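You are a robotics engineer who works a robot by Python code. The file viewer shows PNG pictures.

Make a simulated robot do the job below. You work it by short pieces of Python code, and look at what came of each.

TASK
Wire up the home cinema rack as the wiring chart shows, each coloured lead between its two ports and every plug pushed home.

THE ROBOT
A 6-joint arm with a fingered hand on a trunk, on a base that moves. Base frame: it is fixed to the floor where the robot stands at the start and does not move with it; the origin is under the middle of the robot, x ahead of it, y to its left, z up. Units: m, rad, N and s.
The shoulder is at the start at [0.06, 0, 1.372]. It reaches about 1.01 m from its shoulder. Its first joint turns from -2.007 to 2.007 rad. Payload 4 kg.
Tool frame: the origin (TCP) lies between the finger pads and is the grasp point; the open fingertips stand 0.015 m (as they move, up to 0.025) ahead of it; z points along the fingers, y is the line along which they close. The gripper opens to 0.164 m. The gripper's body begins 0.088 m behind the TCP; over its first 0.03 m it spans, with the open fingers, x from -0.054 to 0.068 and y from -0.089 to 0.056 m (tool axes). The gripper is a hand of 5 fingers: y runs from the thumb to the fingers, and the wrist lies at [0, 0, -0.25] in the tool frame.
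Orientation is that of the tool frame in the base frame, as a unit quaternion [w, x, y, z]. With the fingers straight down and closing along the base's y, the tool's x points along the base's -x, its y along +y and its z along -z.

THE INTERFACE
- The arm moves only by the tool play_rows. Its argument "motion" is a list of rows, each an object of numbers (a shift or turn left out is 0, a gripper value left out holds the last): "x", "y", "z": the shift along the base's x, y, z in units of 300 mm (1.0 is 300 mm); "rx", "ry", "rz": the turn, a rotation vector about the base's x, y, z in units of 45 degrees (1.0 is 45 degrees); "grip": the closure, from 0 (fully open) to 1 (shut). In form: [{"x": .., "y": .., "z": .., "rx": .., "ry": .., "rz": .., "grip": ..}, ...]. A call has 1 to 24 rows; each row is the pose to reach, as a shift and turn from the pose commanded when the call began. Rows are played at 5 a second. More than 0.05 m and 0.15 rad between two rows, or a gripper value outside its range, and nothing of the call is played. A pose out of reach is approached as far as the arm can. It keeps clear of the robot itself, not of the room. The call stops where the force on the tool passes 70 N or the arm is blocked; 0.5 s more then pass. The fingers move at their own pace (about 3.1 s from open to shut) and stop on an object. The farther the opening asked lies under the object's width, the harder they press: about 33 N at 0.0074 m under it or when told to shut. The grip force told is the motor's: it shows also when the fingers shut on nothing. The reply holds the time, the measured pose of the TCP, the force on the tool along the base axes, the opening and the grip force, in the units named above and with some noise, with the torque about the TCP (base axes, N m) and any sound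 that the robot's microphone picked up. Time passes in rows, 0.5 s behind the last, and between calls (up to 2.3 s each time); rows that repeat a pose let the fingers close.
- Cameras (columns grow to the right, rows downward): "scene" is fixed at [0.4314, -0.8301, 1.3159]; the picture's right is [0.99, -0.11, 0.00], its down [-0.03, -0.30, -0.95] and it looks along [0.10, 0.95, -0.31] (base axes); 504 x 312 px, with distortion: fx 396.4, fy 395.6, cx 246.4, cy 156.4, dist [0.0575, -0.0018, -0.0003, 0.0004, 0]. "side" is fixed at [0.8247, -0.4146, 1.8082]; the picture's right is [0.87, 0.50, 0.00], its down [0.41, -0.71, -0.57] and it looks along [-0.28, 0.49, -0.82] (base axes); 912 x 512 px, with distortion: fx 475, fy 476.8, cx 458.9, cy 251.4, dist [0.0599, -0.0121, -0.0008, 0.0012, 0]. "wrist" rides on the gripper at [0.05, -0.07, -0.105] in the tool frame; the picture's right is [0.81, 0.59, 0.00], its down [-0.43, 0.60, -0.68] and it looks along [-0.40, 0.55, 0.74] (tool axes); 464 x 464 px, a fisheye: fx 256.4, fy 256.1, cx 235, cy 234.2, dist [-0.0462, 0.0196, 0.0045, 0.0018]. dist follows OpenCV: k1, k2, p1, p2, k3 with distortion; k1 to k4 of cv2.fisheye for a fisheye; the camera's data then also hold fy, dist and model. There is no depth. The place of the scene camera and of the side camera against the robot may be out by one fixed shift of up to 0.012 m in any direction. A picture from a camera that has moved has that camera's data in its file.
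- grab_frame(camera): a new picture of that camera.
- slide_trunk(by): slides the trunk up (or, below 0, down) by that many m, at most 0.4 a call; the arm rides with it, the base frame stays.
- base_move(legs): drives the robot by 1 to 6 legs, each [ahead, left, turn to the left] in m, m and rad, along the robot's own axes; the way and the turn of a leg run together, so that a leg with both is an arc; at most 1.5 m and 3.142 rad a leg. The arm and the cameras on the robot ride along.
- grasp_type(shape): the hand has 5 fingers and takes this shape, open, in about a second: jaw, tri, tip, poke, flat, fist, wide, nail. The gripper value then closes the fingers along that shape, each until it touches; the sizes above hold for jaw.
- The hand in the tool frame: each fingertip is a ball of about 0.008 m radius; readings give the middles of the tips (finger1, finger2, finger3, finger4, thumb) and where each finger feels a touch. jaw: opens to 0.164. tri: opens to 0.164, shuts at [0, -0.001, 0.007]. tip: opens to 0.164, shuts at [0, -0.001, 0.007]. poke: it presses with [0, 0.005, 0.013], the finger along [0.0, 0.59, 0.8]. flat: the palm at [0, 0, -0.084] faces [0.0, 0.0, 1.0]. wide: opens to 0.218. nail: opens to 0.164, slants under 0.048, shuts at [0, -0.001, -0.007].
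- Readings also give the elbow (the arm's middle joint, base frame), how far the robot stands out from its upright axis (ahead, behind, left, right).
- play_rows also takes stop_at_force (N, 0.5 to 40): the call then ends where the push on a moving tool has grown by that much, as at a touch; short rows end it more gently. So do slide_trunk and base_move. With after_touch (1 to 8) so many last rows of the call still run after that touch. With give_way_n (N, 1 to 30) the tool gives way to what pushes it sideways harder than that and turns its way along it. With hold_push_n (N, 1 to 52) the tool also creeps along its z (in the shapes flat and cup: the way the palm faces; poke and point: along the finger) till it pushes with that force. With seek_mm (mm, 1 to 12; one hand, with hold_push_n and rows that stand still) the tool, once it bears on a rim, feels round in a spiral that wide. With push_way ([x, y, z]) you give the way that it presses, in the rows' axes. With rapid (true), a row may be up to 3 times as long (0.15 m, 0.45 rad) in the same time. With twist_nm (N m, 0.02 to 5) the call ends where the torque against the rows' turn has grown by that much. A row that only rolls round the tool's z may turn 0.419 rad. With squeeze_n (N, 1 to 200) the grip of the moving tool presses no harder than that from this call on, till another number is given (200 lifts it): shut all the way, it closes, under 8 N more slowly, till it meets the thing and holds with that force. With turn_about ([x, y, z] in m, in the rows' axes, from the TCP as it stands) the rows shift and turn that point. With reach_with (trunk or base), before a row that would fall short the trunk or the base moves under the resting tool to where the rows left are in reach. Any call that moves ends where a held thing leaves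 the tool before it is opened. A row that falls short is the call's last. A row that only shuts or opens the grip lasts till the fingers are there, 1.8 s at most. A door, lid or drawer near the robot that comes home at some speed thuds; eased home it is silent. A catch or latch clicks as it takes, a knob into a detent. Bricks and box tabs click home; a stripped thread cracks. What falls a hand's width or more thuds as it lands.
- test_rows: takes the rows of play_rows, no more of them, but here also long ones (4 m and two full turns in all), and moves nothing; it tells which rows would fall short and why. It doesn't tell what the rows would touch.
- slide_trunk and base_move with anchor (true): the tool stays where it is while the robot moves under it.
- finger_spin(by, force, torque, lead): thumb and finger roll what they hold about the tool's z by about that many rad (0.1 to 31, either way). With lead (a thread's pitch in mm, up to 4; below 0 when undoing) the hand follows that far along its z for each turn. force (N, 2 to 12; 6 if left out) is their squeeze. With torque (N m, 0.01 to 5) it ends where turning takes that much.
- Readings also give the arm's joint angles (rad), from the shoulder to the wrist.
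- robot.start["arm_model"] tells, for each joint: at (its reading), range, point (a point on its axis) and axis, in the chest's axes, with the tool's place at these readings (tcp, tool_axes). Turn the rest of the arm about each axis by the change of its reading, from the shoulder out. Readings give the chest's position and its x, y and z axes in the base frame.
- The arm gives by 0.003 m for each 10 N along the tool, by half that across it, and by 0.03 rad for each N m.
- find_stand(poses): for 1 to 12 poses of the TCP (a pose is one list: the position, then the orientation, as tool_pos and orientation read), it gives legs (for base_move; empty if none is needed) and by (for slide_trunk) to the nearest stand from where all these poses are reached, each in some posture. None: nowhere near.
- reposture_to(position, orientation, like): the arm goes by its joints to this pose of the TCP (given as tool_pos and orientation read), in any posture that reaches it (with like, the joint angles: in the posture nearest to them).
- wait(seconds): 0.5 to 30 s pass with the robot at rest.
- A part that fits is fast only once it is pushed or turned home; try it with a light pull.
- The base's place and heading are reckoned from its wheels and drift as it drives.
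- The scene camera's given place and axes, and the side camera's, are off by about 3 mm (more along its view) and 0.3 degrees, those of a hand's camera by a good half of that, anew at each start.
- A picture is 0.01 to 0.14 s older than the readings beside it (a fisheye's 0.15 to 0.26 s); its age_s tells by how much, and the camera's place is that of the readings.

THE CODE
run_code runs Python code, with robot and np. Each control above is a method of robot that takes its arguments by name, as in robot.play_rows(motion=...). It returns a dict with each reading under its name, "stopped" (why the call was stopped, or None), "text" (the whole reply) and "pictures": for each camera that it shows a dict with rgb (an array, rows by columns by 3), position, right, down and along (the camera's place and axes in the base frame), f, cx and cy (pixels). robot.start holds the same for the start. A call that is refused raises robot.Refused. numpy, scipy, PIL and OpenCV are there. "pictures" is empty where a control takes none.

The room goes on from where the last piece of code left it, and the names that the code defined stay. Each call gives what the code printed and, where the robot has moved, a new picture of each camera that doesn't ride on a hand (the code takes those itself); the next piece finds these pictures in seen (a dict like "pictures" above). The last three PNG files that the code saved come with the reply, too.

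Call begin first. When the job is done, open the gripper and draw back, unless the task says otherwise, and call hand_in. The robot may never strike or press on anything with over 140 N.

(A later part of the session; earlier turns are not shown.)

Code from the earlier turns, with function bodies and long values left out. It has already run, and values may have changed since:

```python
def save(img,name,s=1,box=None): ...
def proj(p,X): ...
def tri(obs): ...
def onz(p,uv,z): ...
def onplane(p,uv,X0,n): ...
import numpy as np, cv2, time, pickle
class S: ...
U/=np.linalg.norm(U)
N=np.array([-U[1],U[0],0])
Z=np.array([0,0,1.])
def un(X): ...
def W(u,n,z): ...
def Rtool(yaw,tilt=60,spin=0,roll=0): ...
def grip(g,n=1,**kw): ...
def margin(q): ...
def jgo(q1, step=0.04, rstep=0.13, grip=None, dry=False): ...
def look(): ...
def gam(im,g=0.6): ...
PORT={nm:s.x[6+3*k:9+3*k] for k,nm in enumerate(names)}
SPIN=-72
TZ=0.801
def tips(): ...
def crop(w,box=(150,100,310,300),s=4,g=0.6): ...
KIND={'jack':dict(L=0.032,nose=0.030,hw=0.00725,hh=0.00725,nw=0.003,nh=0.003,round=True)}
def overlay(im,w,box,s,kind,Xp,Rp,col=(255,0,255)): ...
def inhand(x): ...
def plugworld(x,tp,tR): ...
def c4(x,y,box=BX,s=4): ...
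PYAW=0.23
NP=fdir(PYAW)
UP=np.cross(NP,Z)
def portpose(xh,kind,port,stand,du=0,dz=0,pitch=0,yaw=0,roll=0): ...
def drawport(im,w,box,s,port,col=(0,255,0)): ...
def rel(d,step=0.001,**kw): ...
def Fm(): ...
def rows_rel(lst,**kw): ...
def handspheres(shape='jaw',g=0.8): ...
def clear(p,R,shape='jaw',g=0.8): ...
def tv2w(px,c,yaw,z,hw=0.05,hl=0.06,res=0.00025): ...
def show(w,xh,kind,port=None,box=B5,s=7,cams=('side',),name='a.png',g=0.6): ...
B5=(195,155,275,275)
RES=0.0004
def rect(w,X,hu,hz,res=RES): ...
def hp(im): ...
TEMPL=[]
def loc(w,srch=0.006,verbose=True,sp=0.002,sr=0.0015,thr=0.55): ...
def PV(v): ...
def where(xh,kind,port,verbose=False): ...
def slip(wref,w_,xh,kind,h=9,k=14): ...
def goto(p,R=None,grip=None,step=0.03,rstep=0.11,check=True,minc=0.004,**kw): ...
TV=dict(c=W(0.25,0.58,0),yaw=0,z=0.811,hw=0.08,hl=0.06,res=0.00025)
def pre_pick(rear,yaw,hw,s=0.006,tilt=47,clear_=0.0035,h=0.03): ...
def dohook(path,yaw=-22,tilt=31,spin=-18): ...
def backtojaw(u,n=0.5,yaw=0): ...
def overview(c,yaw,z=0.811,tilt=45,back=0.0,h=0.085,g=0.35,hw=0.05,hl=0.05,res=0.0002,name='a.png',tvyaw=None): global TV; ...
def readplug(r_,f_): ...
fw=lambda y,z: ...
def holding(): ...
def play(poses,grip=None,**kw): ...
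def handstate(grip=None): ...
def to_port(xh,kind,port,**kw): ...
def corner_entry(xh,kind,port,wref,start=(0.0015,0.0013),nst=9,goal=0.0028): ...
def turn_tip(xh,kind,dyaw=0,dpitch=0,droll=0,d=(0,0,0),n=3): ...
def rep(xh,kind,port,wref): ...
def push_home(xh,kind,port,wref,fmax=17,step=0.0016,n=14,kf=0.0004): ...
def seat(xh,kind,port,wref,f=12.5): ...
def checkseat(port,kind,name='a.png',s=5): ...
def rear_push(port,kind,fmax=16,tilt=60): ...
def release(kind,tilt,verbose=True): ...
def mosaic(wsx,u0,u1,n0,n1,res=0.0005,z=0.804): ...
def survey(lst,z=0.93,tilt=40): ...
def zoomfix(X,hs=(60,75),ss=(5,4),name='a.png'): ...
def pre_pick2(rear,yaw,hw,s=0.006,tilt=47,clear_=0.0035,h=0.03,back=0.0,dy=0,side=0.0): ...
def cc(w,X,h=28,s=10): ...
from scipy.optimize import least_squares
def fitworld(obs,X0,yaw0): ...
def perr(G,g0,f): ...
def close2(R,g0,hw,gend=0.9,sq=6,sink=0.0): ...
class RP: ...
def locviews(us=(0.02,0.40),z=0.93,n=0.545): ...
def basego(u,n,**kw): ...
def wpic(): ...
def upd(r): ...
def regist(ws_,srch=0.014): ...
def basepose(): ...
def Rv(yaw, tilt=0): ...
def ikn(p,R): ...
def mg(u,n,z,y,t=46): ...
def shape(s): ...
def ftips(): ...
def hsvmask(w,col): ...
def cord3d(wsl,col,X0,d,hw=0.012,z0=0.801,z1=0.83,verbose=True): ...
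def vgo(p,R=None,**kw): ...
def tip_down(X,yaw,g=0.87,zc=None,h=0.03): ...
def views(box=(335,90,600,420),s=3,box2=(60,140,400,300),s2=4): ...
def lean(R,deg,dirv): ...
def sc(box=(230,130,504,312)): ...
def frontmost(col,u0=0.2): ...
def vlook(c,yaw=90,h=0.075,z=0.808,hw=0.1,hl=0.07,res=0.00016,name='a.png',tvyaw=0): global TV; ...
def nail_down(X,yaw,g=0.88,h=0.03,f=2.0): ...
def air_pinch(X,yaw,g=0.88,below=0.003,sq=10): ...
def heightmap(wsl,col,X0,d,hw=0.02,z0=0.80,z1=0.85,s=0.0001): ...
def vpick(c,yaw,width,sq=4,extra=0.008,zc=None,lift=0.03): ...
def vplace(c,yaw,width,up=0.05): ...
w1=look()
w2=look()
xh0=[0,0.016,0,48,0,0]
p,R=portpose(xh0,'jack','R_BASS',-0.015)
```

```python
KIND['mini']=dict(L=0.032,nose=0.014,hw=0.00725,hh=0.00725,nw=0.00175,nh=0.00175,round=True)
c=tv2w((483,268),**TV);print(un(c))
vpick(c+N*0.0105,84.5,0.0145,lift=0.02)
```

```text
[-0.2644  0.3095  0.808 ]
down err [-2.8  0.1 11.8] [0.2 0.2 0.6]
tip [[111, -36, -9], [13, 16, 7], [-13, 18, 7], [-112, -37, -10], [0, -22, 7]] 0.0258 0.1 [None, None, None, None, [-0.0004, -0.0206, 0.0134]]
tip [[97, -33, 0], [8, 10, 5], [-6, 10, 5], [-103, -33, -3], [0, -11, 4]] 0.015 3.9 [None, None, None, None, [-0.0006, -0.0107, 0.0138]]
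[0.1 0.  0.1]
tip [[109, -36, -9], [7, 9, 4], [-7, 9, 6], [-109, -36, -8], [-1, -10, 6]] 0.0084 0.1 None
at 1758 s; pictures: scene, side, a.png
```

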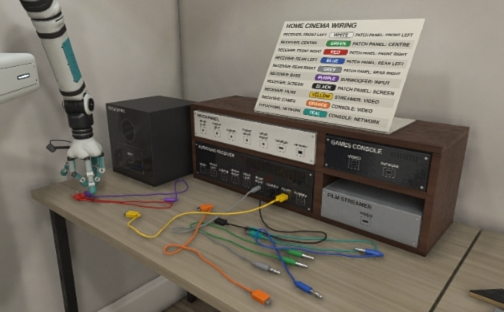

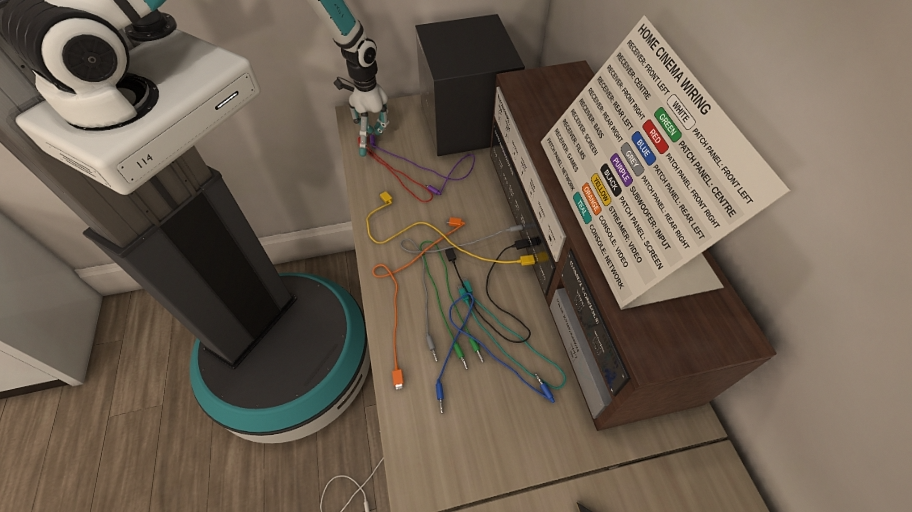

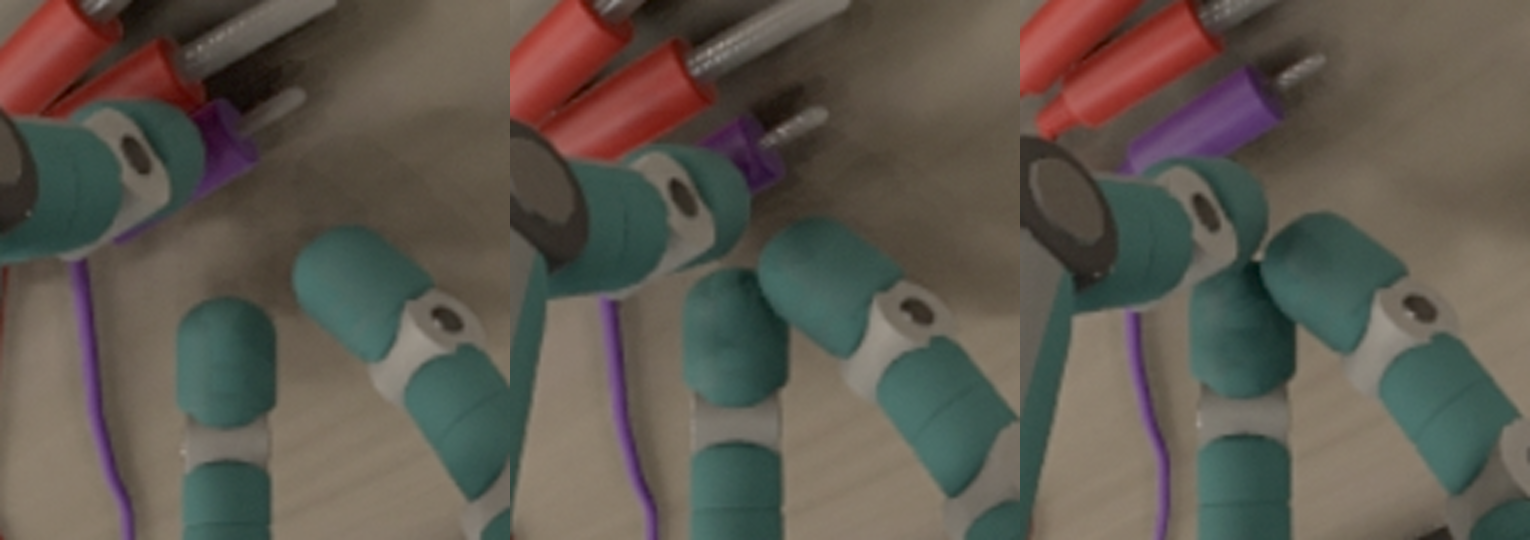

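```python
def roll_plug(c,yaw,dirv,d0=-0.006,d1=0.012,g=0.83,ztop=0.0145):
    # thumb tip on top of a round plug at c, moved along dirv
    R=Rv(yaw);grip(g,1,squeeze_n=6);grip(g,2);look();th=R@np.array(S.r['fingertips'][4])
    X=np.array([c[0],c[1],TZ+ztop+0.008])+dirv*d0;P_=X-th
    vgo(P_+Z*0.012,R,step=0.008);look();e=S.p-(P_+Z*0.012);e[2]=0
    vgo(P_-Z*0.008-e*0.7,R,step=0.0012,stop_at_force=1.0);look();print('touch',np.round(un(S.p-P_)*1000,1),np.round(Fm(),1))
    n=8;rows_rel([(dirv*(d1-d0)*k/n-Z*0.0008,None) for k in range(1,n+1)]);print(np.round(Fm(),1));rel(Z*0.03,step=0.01)
c2=onz(S.w,np.array([160+(1205-1020)/3,130+122/3]),0.808);print(un(c2))
roll_plug(c2,84.5,N,d0=-0.008,d1=0.014)
grip(0.6,1);w=vlook(W(-0.262,0.305,0),yaw=90,hw=0.07,hl=0.05,res=0.00014)
```

```text
[-0.2649  0.3138  0.808 ]
touch [ 0.7 -0.1 -3.9] [-0.5 -0.5  1.6]
[1.3 1.2 6.7]
at 1771 s; pictures: scene, side, a.png
```

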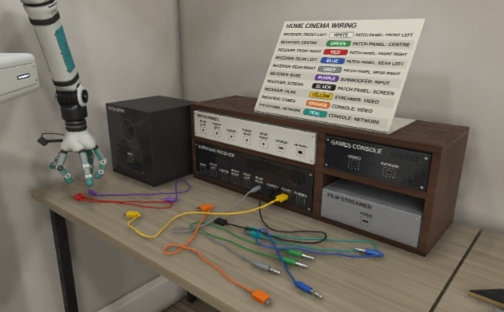

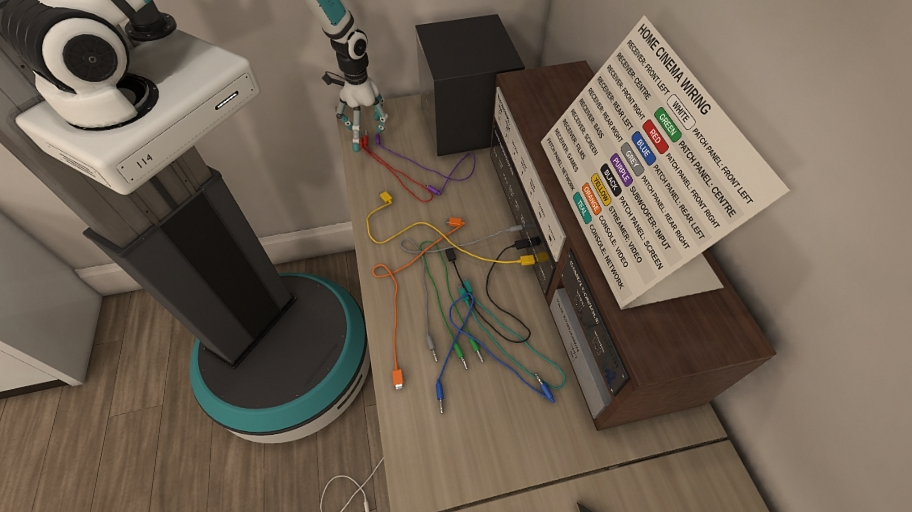

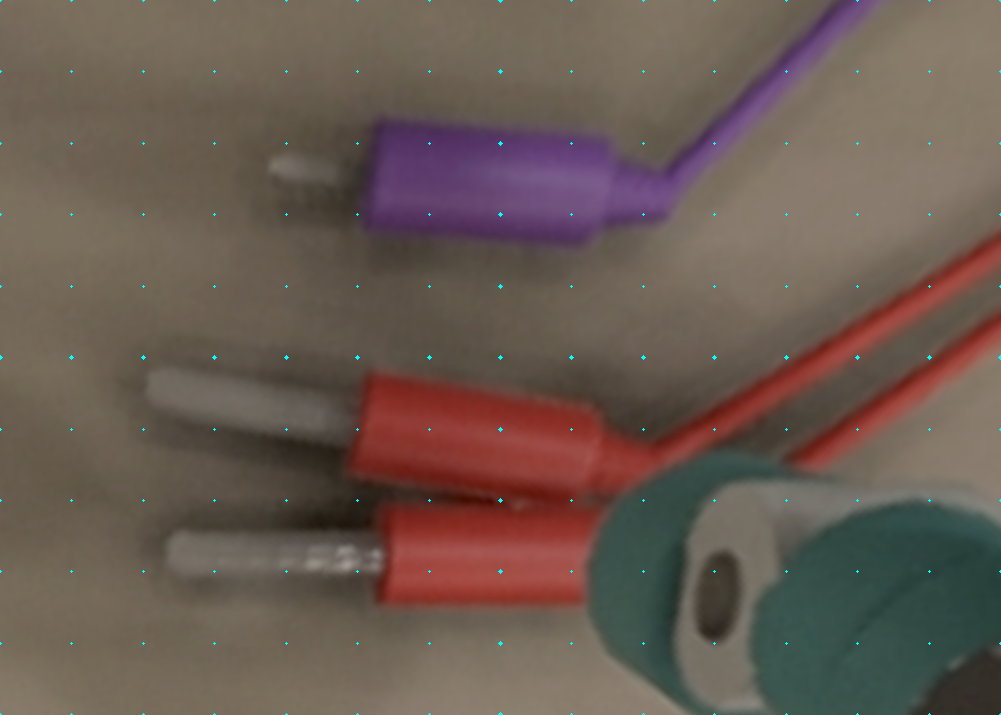

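```python
c=tv2w((487,182),**TV);cr=tv2w((476,440),**TV);print(un(c),un(cr))
vpick(c+N*0.0015,86,0.0148,lift=0.02)
assert S.r['opening']>0.011
grip(0.95,2,squeeze_n=7)
vplace(W(-0.305,0.39,0),92,0.0148,up=0.03)
roll_plug(cr,82,N,d0=-0.006,d1=0.018)
grip(0.6,1);w=vlook(W(-0.262,0.33,0),yaw=90,h=0.11,hw=0.09,hl=0.08,res=0.0002)
```

```text
[-0.2638  0.3295  0.808 ] [-0.2654  0.2934  0.808 ]
down err [-1.4  0.1  0.2] [ 0.1 -0.2  0.3]
tip [[113, -35, -11], [13, 17, 8], [-13, 17, 7], [-111, -38, -9], [0, -22, 7]] 0.0269 0.0 None
tip [[98, -31, 0], [8, 11, 7], [-9, 11, 7], [-102, -33, -2], [0, -13, 6]] 0.011 4.1 [None, [0.0079, 0.0044, 0.0083], [-0.0071, 0.0044, 0.0087], None, [0.001, -0.0097, 0.0078]]
[-0.4  0.   1.2]
tip [[98, -31, 0], [8, 11, 7], [-9, 11, 6], [-97, -32, 1], [0, -13, 6]] 0.0112 3.7 [None, [0.0078, 0.0052, 0.0094], [-0.0092, 0.0054, 0.0073], None, [0.0007, -0.0091, 0.0072]]
placed [-0.2 -0.2  2. ]
touch [ 1.8 -3.1 -3.1] [-0.1  0.2  0.9]
[ 0.3 -0.4 -0.6]
at 1812 s; pictures: scene, side, a.png
```

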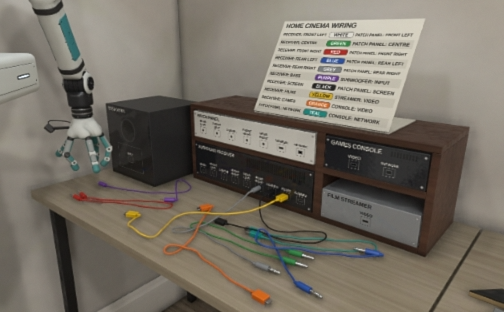

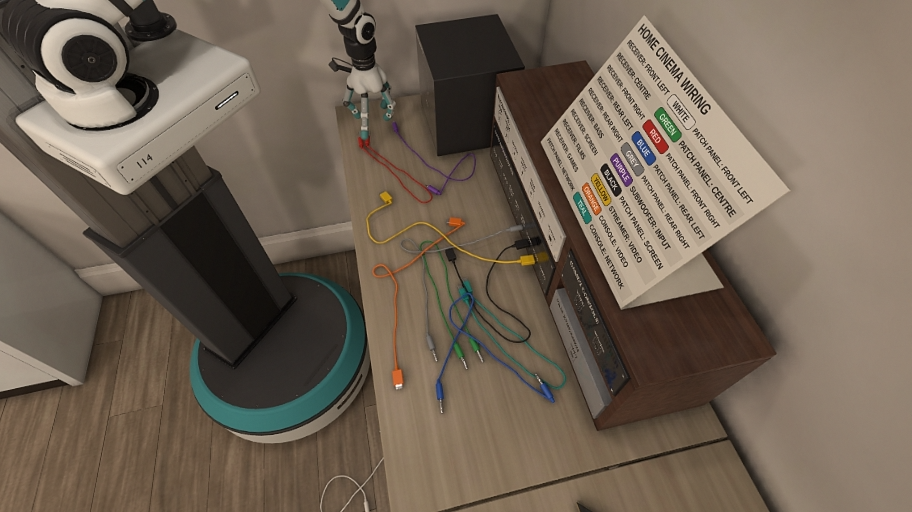

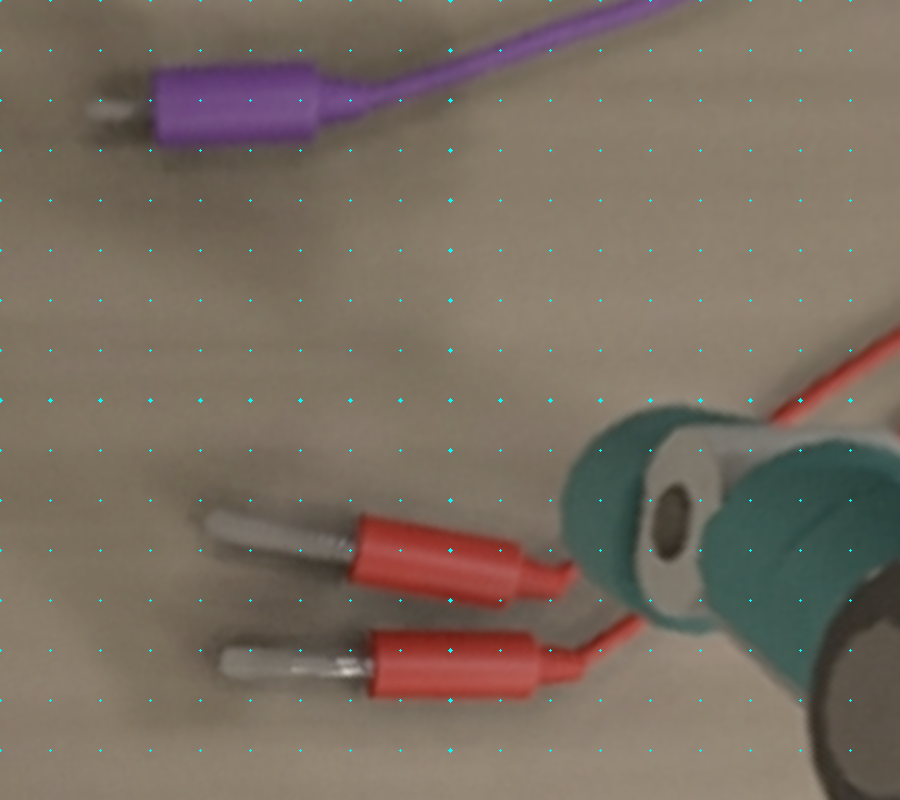

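```python
def roll_plug(c,yaw,dirv,d0=-0.007,d1=0.016,g=0.83,ztop=0.0145):
    R=Rv(yaw);grip(g,1,squeeze_n=6);grip(g,2);look();th=R@np.array(S.r['fingertips'][4])
    X=np.array([c[0],c[1],TZ+ztop+0.008])+dirv*d0;P_=X-th
    vgo(P_+Z*0.012,R,step=0.008);look();e=S.p-(P_+Z*0.012);e[2]=0
    vgo(P_+Z*0.003-e*0.7,R,step=0.003);look();e=S.p-P_;e[2]=0
    vgo(P_-Z*0.008-e*0.7,R,step=0.0012,stop_at_force=1.3);look();print('touch',np.round(un(S.p-P_)*1000,1),np.round(Fm(),1))
    n=8;rows_rel([(dirv*(d1-d0)*k/n-Z*0.001,None) for k in range(1,n+1)]);print(np.round(Fm(),1));rel(Z*0.03,step=0.01)
cr=tv2w((437,562),**TV)
roll_plug(cr,80,N,d0=-0.008,d1=0.026)
vgo(W(-0.2,0.32,0.97),Rv(90));shape('jaw')
p=W(-0.25,0.39,0.93);R=Rtool(0,58,SPIN);q=ikn(p,R);print(q,margin(q),S.q)
ps=jgo(q,dry=True);print(len(ps),{k:round(min(clear(a,b,'jaw',0.0)[k] for a,b in ps),3) for k in ('rack','sub','table','wall')})
```

```text
touch [-0.6  1.8 -4.8] [-0.  -0.6  1. ]
[-0.1 -4.3  7.7]
[-1.6016  1.2059  0.      1.8304  0.8999 -0.9462  1.7906] 0.35321010274078657 [-1.319  0.869  0.     1.831  0.003  0.447  0.564]
19 {'rack': np.float64(0.212), 'sub': np.float64(0.028), 'table': np.float64(0.046), 'wall': np.float64(0.073)}
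at 1828 s; pictures: scene, side
```

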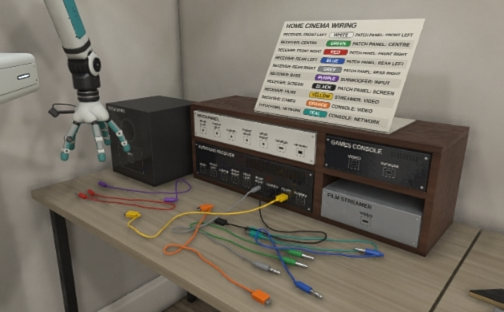

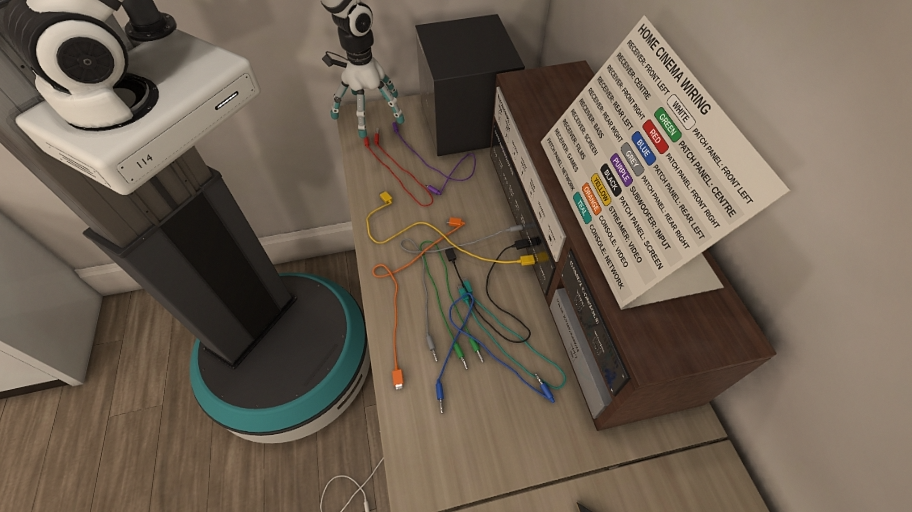

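```python
jgo(q);ws=[look()]
for u,n,z,t,y in [(-0.27,0.43,0.88,52,0),(-0.22,0.43,0.89,52,15),(-0.29,0.42,0.91,60,-10)]:
    goto(W(u,n,z),Rtool(y,t,SPIN),grip=0.1,minc=0.012);ws.append(look())
save(np.hstack([gam(w_['rgb'][:330,100:400],0.55) for w_ in ws]),'a.png',1.6)
def rectn(w,u,z,n,hu,hz,res=0.0002,g=0.55):
    a=np.arange(-hu,hu,res);b=np.arange(hz,-hz,-res);aa,bb=np.meshgrid(a,b);X=(u+aa)[...,None]*U+n*N+(z+bb)[...,None]*Z
    uv=proj(w,X.reshape(-1,3)).reshape(aa.shape+(2,)).astype(np.float32);return gam(cv2.remap(w['rgb'],uv[...,0],uv[...,1],cv2.INTER_CUBIC),g)
save(np.hstack([rectn(w_,-0.27,0.86,0.492,0.04,0.05) for w_ in ws]),'b.png')
```

```text
Traceback (most recent call last):
  File "code196", line 3, in <module>
    goto(W(u,n,z),Rtool(y,t,SPIN),grip=0.1,minc=0.012);ws.append(look())
    ~~~~^^^^^^^^^^^^^^^^^^^^^^^^^^^^^^^^^^^^^^^^^^^^^^
  File "code65", line 18, in goto
    if c[k]<min(minc if k!='table' else 0.0,c0[k]-0.0005): raise RuntimeError('clearance %s %.4f at %s'%(k,c[k],un(pp)))
                                                           ^^^^^^^^^^^^^^^^^^^^^^^^^^^^^^^^^^^^^^^^^^^^^^^^^^^^^^^^^^^^^
RuntimeError: clearance sub 0.0026 at [-0.2635  0.4164  0.8968]
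at 1833 s; pictures: scene, side
```

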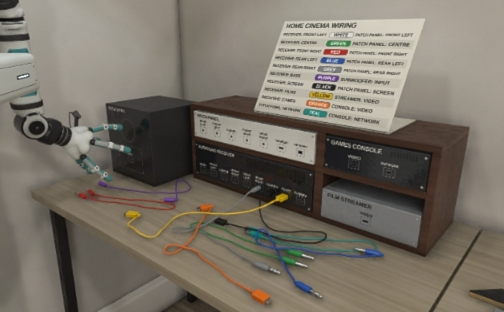

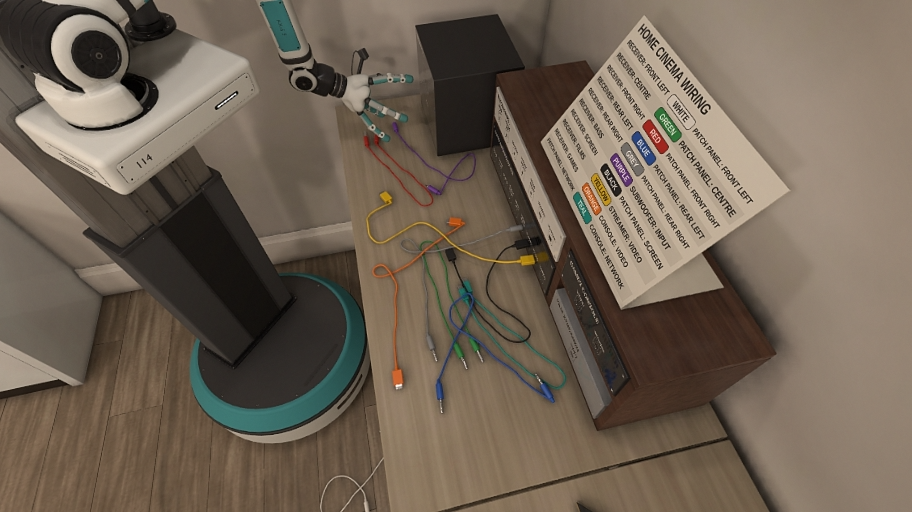

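```python
grip(0.45,1,squeeze_n=6);grip(0.45,1);ws=[look()]
for u,n,z,t,y in [(-0.27,0.43,0.88,52,0),(-0.22,0.42,0.89,52,15),(-0.29,0.42,0.91,60,-10)]:
    goto(W(u,n,z),Rtool(y,t,SPIN),minc=0.005);ws.append(look())
save(np.hstack([gam(w_['rgb'][:330,100:400],0.55) for w_ in ws]),'a.png',1.5)
def rectn(w,u,z,n,hu,hz,res=0.0002,g=0.55):
    a=np.arange(-hu,hu,res);b=np.arange(hz,-hz,-res);aa,bb=np.meshgrid(a,b);X=(u+aa)[...,None]*U+n*N+(z+bb)[...,None]*Z
    uv=proj(w,X.reshape(-1,3)).reshape(aa.shape+(2,)).astype(np.float32);return gam(cv2.remap(w['rgb'],uv[...,0],uv[...,1],cv2.INTER_CUBIC),g)
save(np.hstack([rectn(w_,-0.27,0.86,0.492,0.04,0.05) for w_ in ws]),'b.png')
```

```text
at 1842 s; pictures: scene, side, a.png, b.png
```

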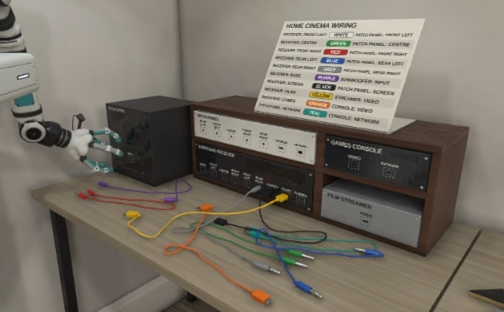

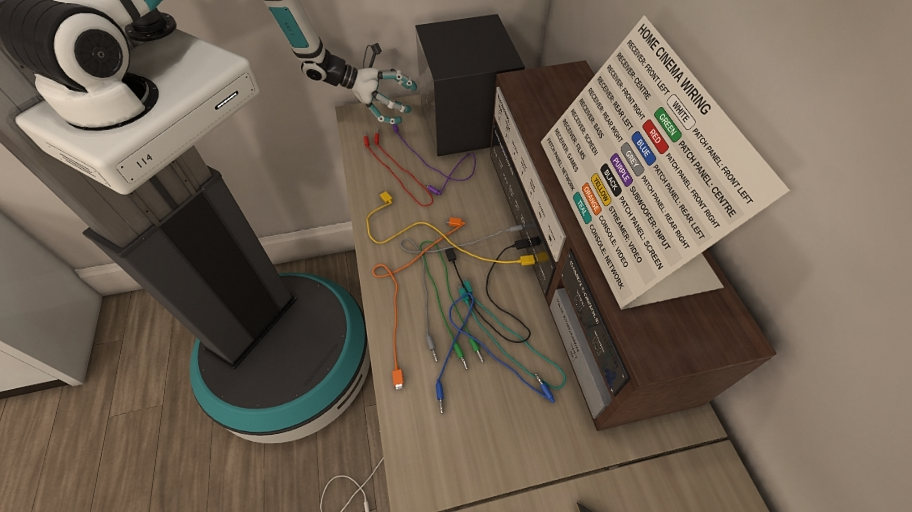

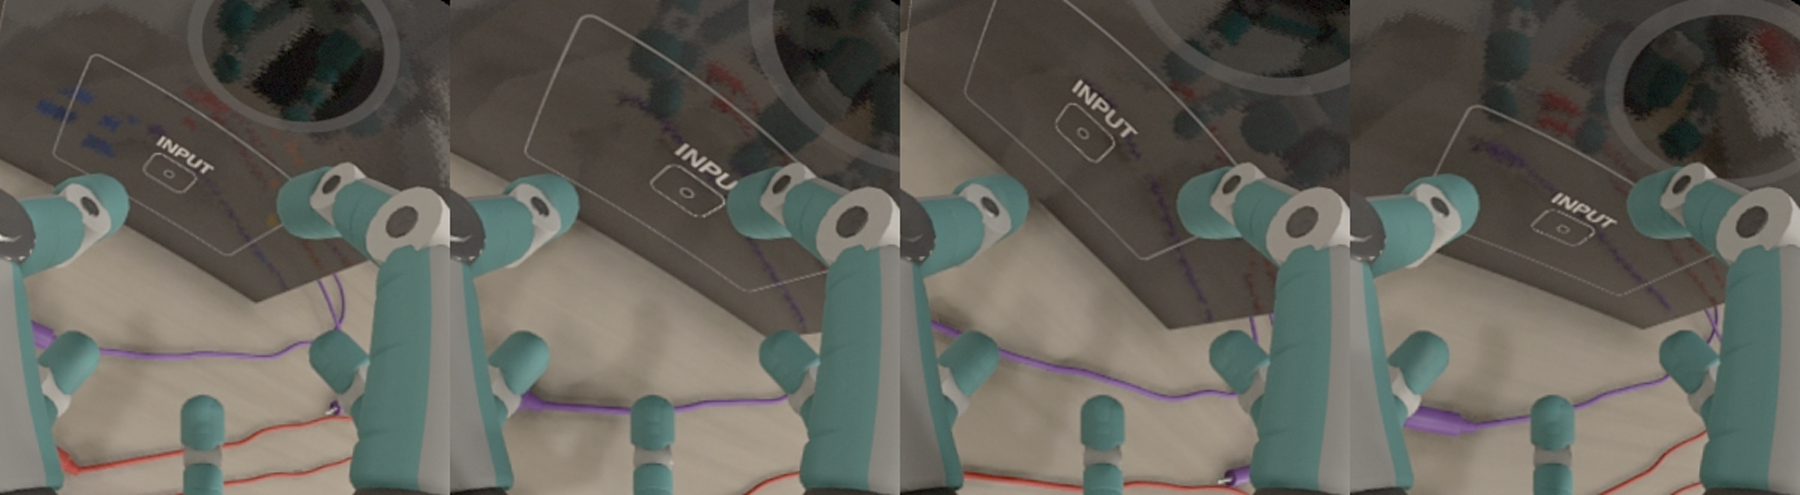

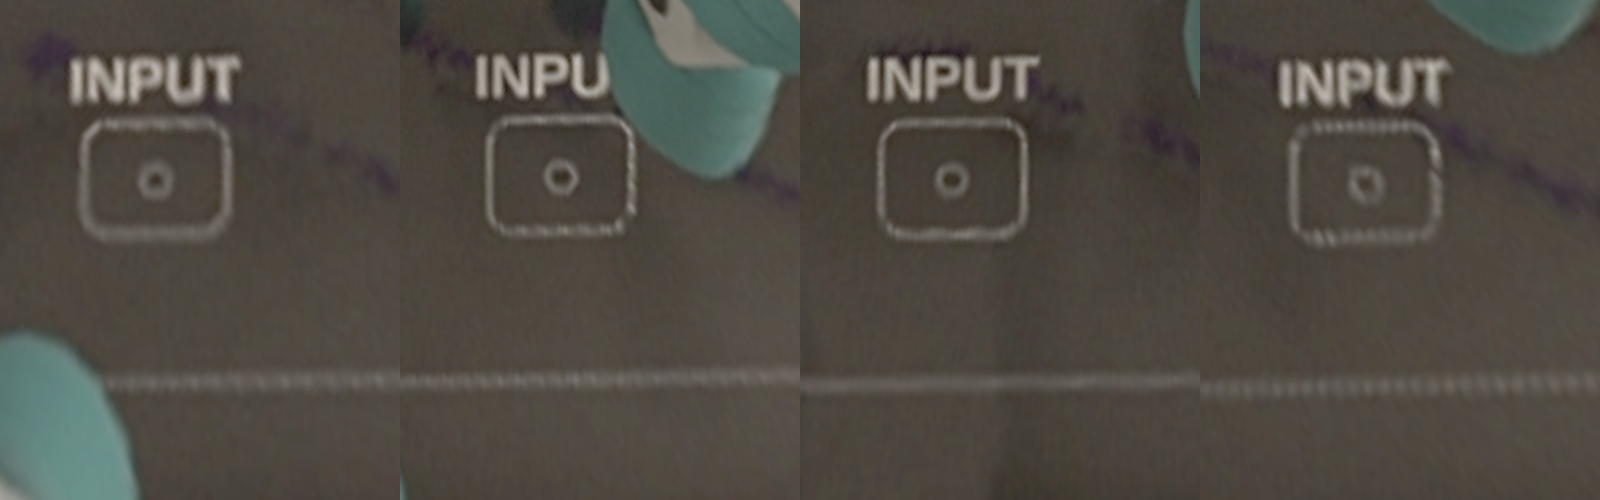

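```python
px=[(156,180),(161,177),(152,180),(166,184)]
obs=[(w_,proj(w_,W(-0.31+x*0.0002,0.492,0.91-y*0.0002))) for w_,(x,y) in zip(ws,px)]
X=tri(obs);X=X[0] if isinstance(X,tuple) else X;print(un(X),[np.round(proj(w_,X)-uv,2) for w_,uv in obs])
def P3(i,x,y): return (ws[i],np.array([100+(x-450*i)/1.5,y/1.5]))
for nm,ob in dict(BL=[P3(0,53,156),P3(1,525,152),P3(2,965,95)],BR=[P3(0,228,255),P3(1,749,291),P3(2,1145,260),P3(3,1620,295)],TL=[P3(0,94,55),P3(1,586,16),P3(3,1474,106)],corner=[P3(0,255,302),P3(2,1170,328),P3(3,1643,328)]).items():
    Y=tri(ob);Y=Y[0] if isinstance(Y,tuple) else Y;print(nm,un(Y))
print(RES,TEMPL[0][2:4],TEMPL[0][4].shape,TEMPL[1][2:4],TEMPL[1][4].shape)
Xsub=X
```

```text
[-0.2791  0.4887  0.8778] [array([0.29, 0.01]), array([-0.59,  0.5 ]), array([ 0.02, -0.21]), array([ 0.13, -0.32])]
BL [-0.3492  0.491   0.8349]
BR [-0.2084  0.4907  0.8389]
TL [-0.3474  0.4875  0.9269]
corner [-0.1555  0.4918  0.8046]
0.0004 (0.018, 0.0135) (69, 91) (0.02, 0.0095) (49, 101)
at 1842 s; pictures: none, as the robot has not moved
```

```python
nS=0.490
def ons(w_,uv): return onplane(w_,np.array(uv,float),W(-0.279,nS,0.876),NP)
PORT['SUB']=ons(ws[2],obs[2][1]);print(un(PORT['SUB']))
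def addt(nm,w_,X,hu,hz):
    im,_=rect(w_,X,(round(hu/RES)+10)*RES,(round(hz/RES)+10)*RES);TEMPL.append((nm,X,hu,hz,hp(im)[10:-10,10:-10]))
addt('SUB_f',ws[2],PORT['SUB'],0.018,0.0135);addt('SUB_l',ws[2],PORT['SUB']+Z*0.02,0.02,0.008)
addt('SUB_BL',ws[2],ons(*P3(2,965,95))+UP*0.004+Z*0.004,0.012,0.012);addt('SUB_BR',ws[2],ons(*P3(2,1145,260))-UP*0.004+Z*0.004,0.012,0.012)
wl=loc(ws[1]);print([(o[0],round(o[3],2)) for o in wl['ob']])
addt('SUB_TL',wl,ons(wl,P3(1,586,16)[1])+UP*0.005-Z*0.005,0.010,0.010)
for w_ in ws:
    wl=loc(w_);print([(o[0],round(o[3],2)) for o in wl['ob']])
goto(W(-0.27,0.38,0.92),Rtool(40,46,SPIN),minc=0.01)
w=overview(W(-0.305,0.388,0),92,z=0.808)
```

```text
[-0.2792  0.49    0.8762]
loc n=4 d(unz)mm [-0.7 -0.7  0. ] sd [0.3 0.4 0.4] rot [-0.    0.02 -0.02] med px 0.1
[('SUB_f', 0.93), ('SUB_l', 0.85), ('SUB_BL', 0.94), ('SUB_BR', 0.91)]
loc n=4 d(unz)mm [-0.1 -0.9  1.1] sd [0.4 0.6 0.6] rot [-0.   -0.01  0.01] med px 0.09
[('SUB_f', 0.93), ('SUB_l', 0.96), ('SUB_BL', 0.96), ('SUB_BR', 0.95)]
loc n=5 d(unz)mm [-0.7 -0.7  0.1] sd [0.2 0.3 0.3] rot [-0.    0.03 -0.03] med px 0.1
[('SUB_f', 0.93), ('SUB_l', 0.85), ('SUB_BL', 0.94), ('SUB_BR', 0.91), ('SUB_TL', 1.0)]
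loc n=4 d(unz)mm [-0. -0.  0.] sd [0.3 0.4 0.4] rot [-0.  0. -0.] med px 0.0
[('SUB_f', 1.0), ('SUB_l', 1.0), ('SUB_BL', 1.0), ('SUB_BR', 1.0)]
loc n=3 d(unz)mm [-0.9 -0.2  0.8] sd [0.6 0.8 0.9] rot [-0.01  0.01 -0.01] med px 0.09
[('SUB_f', 0.9), ('SUB_l', 0.96), ('SUB_BR', 0.83)]
at 1848 s; pictures: scene, side, a.png
```

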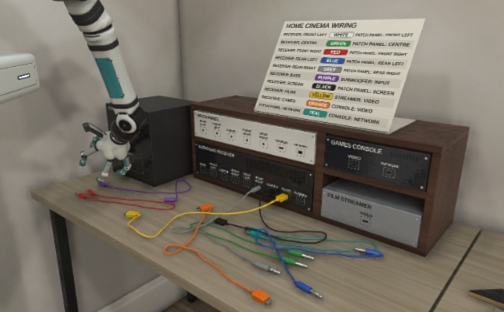

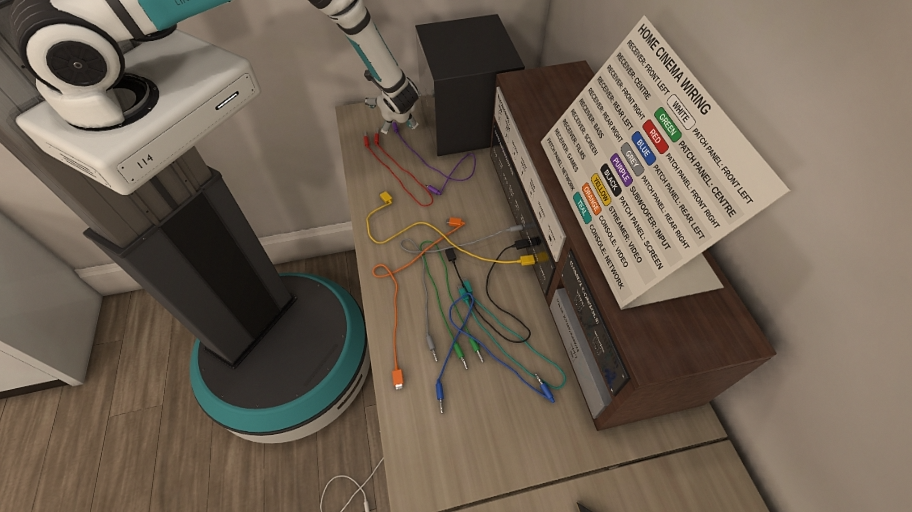

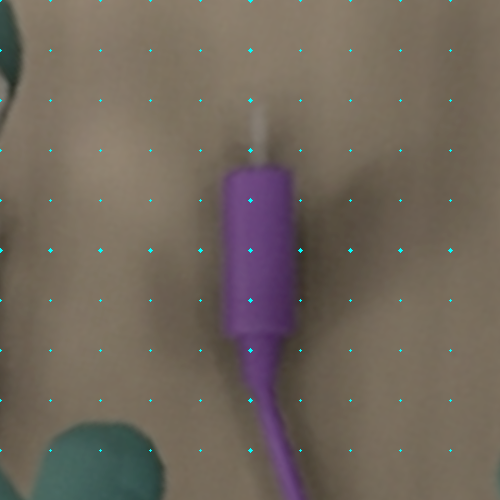

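```python
def take(rear,yaw,kind,s=0.005,tilt=46,lift=0.04,**kw):
    hw=KIND[kind]['hw']
    R,g0,e=pre_pick2(rear,yaw,hw,s=s,tilt=tilt,**kw)
    if e[2]>0.003: save(crop(S.w),'a.png');print('NOT DOWN');return None
    S.pk=(R,g0,hw)
    close2(R,g0,hw);w1=S.w
    rel(Z*0.012,step=0.003);grip(1.0,3,squeeze_n=9);rel(Z*(lift-0.012),step=0.006);look();tips()
    save(np.hstack([crop(x_,(170,120,310,300),3,0.6) for x_ in (S.wpre,w1,S.w)]),'a.png');save(crop(S.w,B5,8,0.6),'b.png');return True
rear,yaw=readplug((260,333),(258,170))
take(rear,yaw,'mini')
```

```text
rear [-0.2885  0.3906  0.808 ] yaw 92.7 len 32.6
clr 0.0246 margin 0.59
touch err [-1.1 -2.   0.3] True
 t 1861.2 tips [[0, -23, 7], [21, -7, 5], [14, 19, 9], [-14, 20, 8], [-22, -7, 6]] op 0.0294 gf 0.0 touch [None, None, [12, 25, 12], [-11, 25, 12], None]
[-0.5 -0.3  2. ]
 t 1868.0 tips [[0, -13, 2], [12, -3, 2], [12, 12, 5], [-12, 10, 4], [-14, -5, 4]] op 0.0254 gf 6.3 touch [None, None, [7, 11, 5], [-7, 12, 5], None]
[-0.1 -0.1  0.5]
 t 1877.6 tips [[-1, -10, 2], [9, -4, 1], [12, 9, 4], [-12, 8, 4], [-13, -4, 3]] op 0.0227 gf 9.0 touch [None, None, [8, 8, 4], [-8, 8, 6], None]
at 1878 s; pictures: scene, side, a.png, b.png
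```

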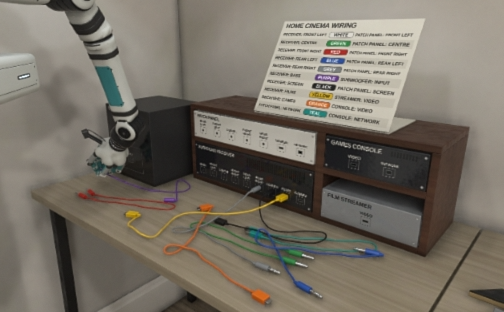

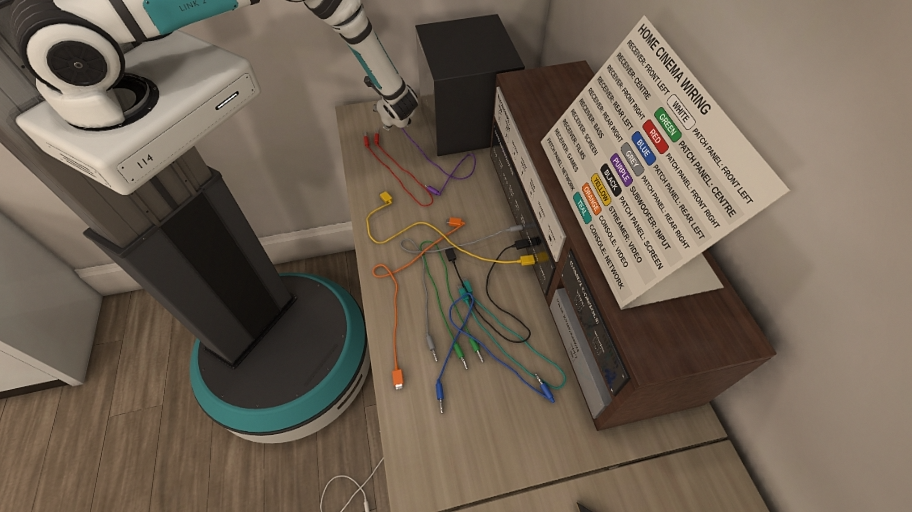

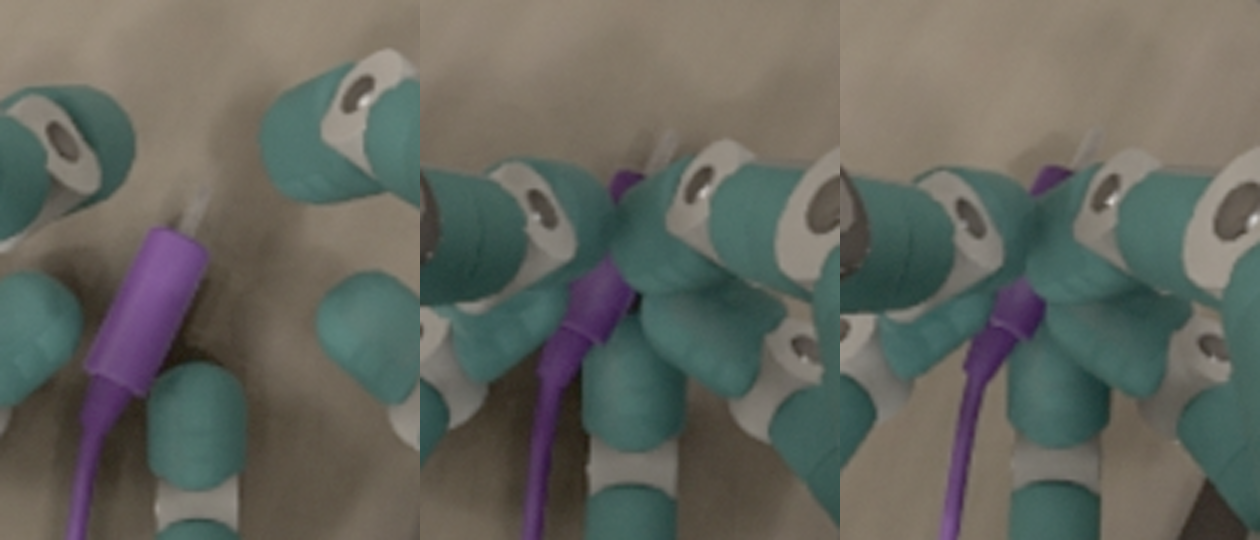

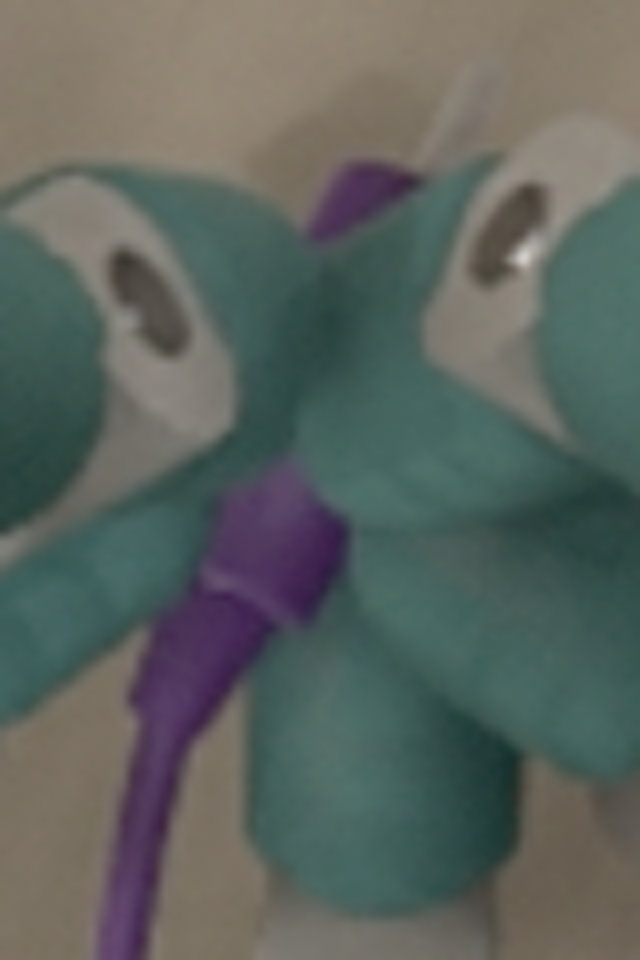

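```python
def fitr(w,kind,pts,x0=(0,0.015,0,47,0,0),tip3=None,sig=(0.0006,0.01,0.01,15,3,1),box=B5,s=8,verbose=True):
    k=KIND[kind];K=dict(tip=(0,k['L']+k['nose'],0),boot=(0,-0.01,0),rear=(0,0,0),front=(0,k['L'],0));x0=np.array(x0,float)
    def res(x):
        X,R=plugworld(x,w['tp'],w['tR']);r=[]
        for nm,v in pts.items():
            uv=np.array(c4(v[0],v[1],box,s));sg=v[2] if len(v)>2 else 0.4
            if nm.startswith('ax'):
                a=proj(w,X);b=proj(w,X+R[:,1]*0.05);d=(b-a)/np.linalg.norm(b-a);r.append((d[0]*(uv-a)[1]-d[1]*(uv-a)[0])/sg)
            else: r+=list((proj(w,X+R@np.array(K[nm]))-uv)/sg)
        if tip3 is not None:
            Xh,Rh=inhand(x);r+=list((Xh+Rh@np.array(K['tip'])-tip3)/0.0003)
        return np.r_[r,(x-x0)/np.array(sig)]
    s_=least_squares(res,x0,x_scale=[.001]*3+[1]*3)
    if verbose: print('fit',np.round(s_.x[:3]*1000,1),np.round(s_.x[3:],1),'res',np.round(s_.fun[:-6],1))
    return s_.x
wref=S.w;pts=dict(tip=(487,62),boot=(163,722,0.8),rear=(250,612,1.0),ax=(445,140))
xh=fitr(wref,'mini',pts)
p,R=portpose(xh,'mini','SUB',0.04);goto(S.p+Z*0.01);goto(p,R,step=0.015,rstep=0.07)
p,R=portpose(xh,'mini','SUB',0.008,dz=0.0);goto(p,R,step=0.008)
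print(np.round(where(xh,'mini','SUB',True)*1000,1),slip(wref,S.w,xh,'mini'));tips();show(S.wl,xh,'mini','SUB',box=B5,s=8,cams=('side','scene'))
```

```text
fit [ 0.1 11.1  2.2] [47.8 -0.9  0. ] res [-0.5 -0.3  1.2  1.  -2.4 -1.6 -0.9]
loc n=3 d(unz)mm [-0.7  0.1  0.3] sd [0.3 0.4 0.5] rot [ 0.02  0.02 -0.02] med px 0.15
[-0.8 -7.1  0.4] slip 3.7 mm (side 12.4 px, ncc 0.52)
 t 1889.3 tips [[-1, -10, 2], [9, -4, 1], [12, 9, 4], [-12, 8, 4], [-13, -4, 3]] op 0.0226 gf 8.4 touch [None, None, [7, 9, 4], [-8, 8, 5], None]
at 1890 s; pictures: scene, side
```

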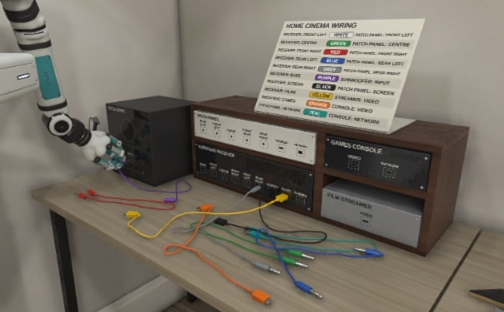

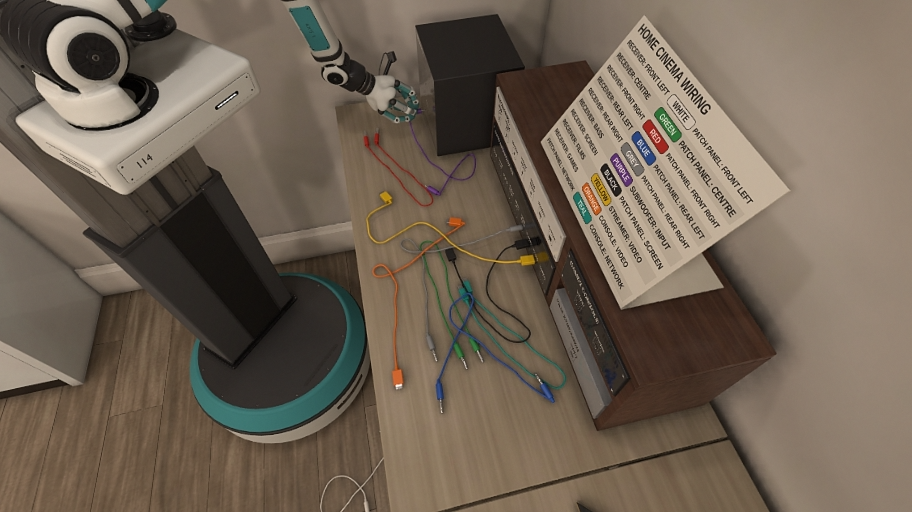

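```python
a=crop(S.wl,B5,8,0.6);b=drawport(overlay(a,S.wl,B5,8,'mini',*plugworld(xh,S.wl['tp'],S.wl['tR'])),S.wl,B5,8,'SUB')
save(np.hstack([a,b]),'a.png')
import os;print(os.getcwd(),os.listdir('.'))
```

```text
/workdir/runs/start0 ['now.json', '.link', 'lib3.py', '.new', 'a.png', 'lib4.py', '.mark', 'c.png', '.shown', 'lib.py', 'lib2.py', 'printed.txt', 'lib5.py', 'pics', 'b.png']
at 1890 s; pictures: a.png
```

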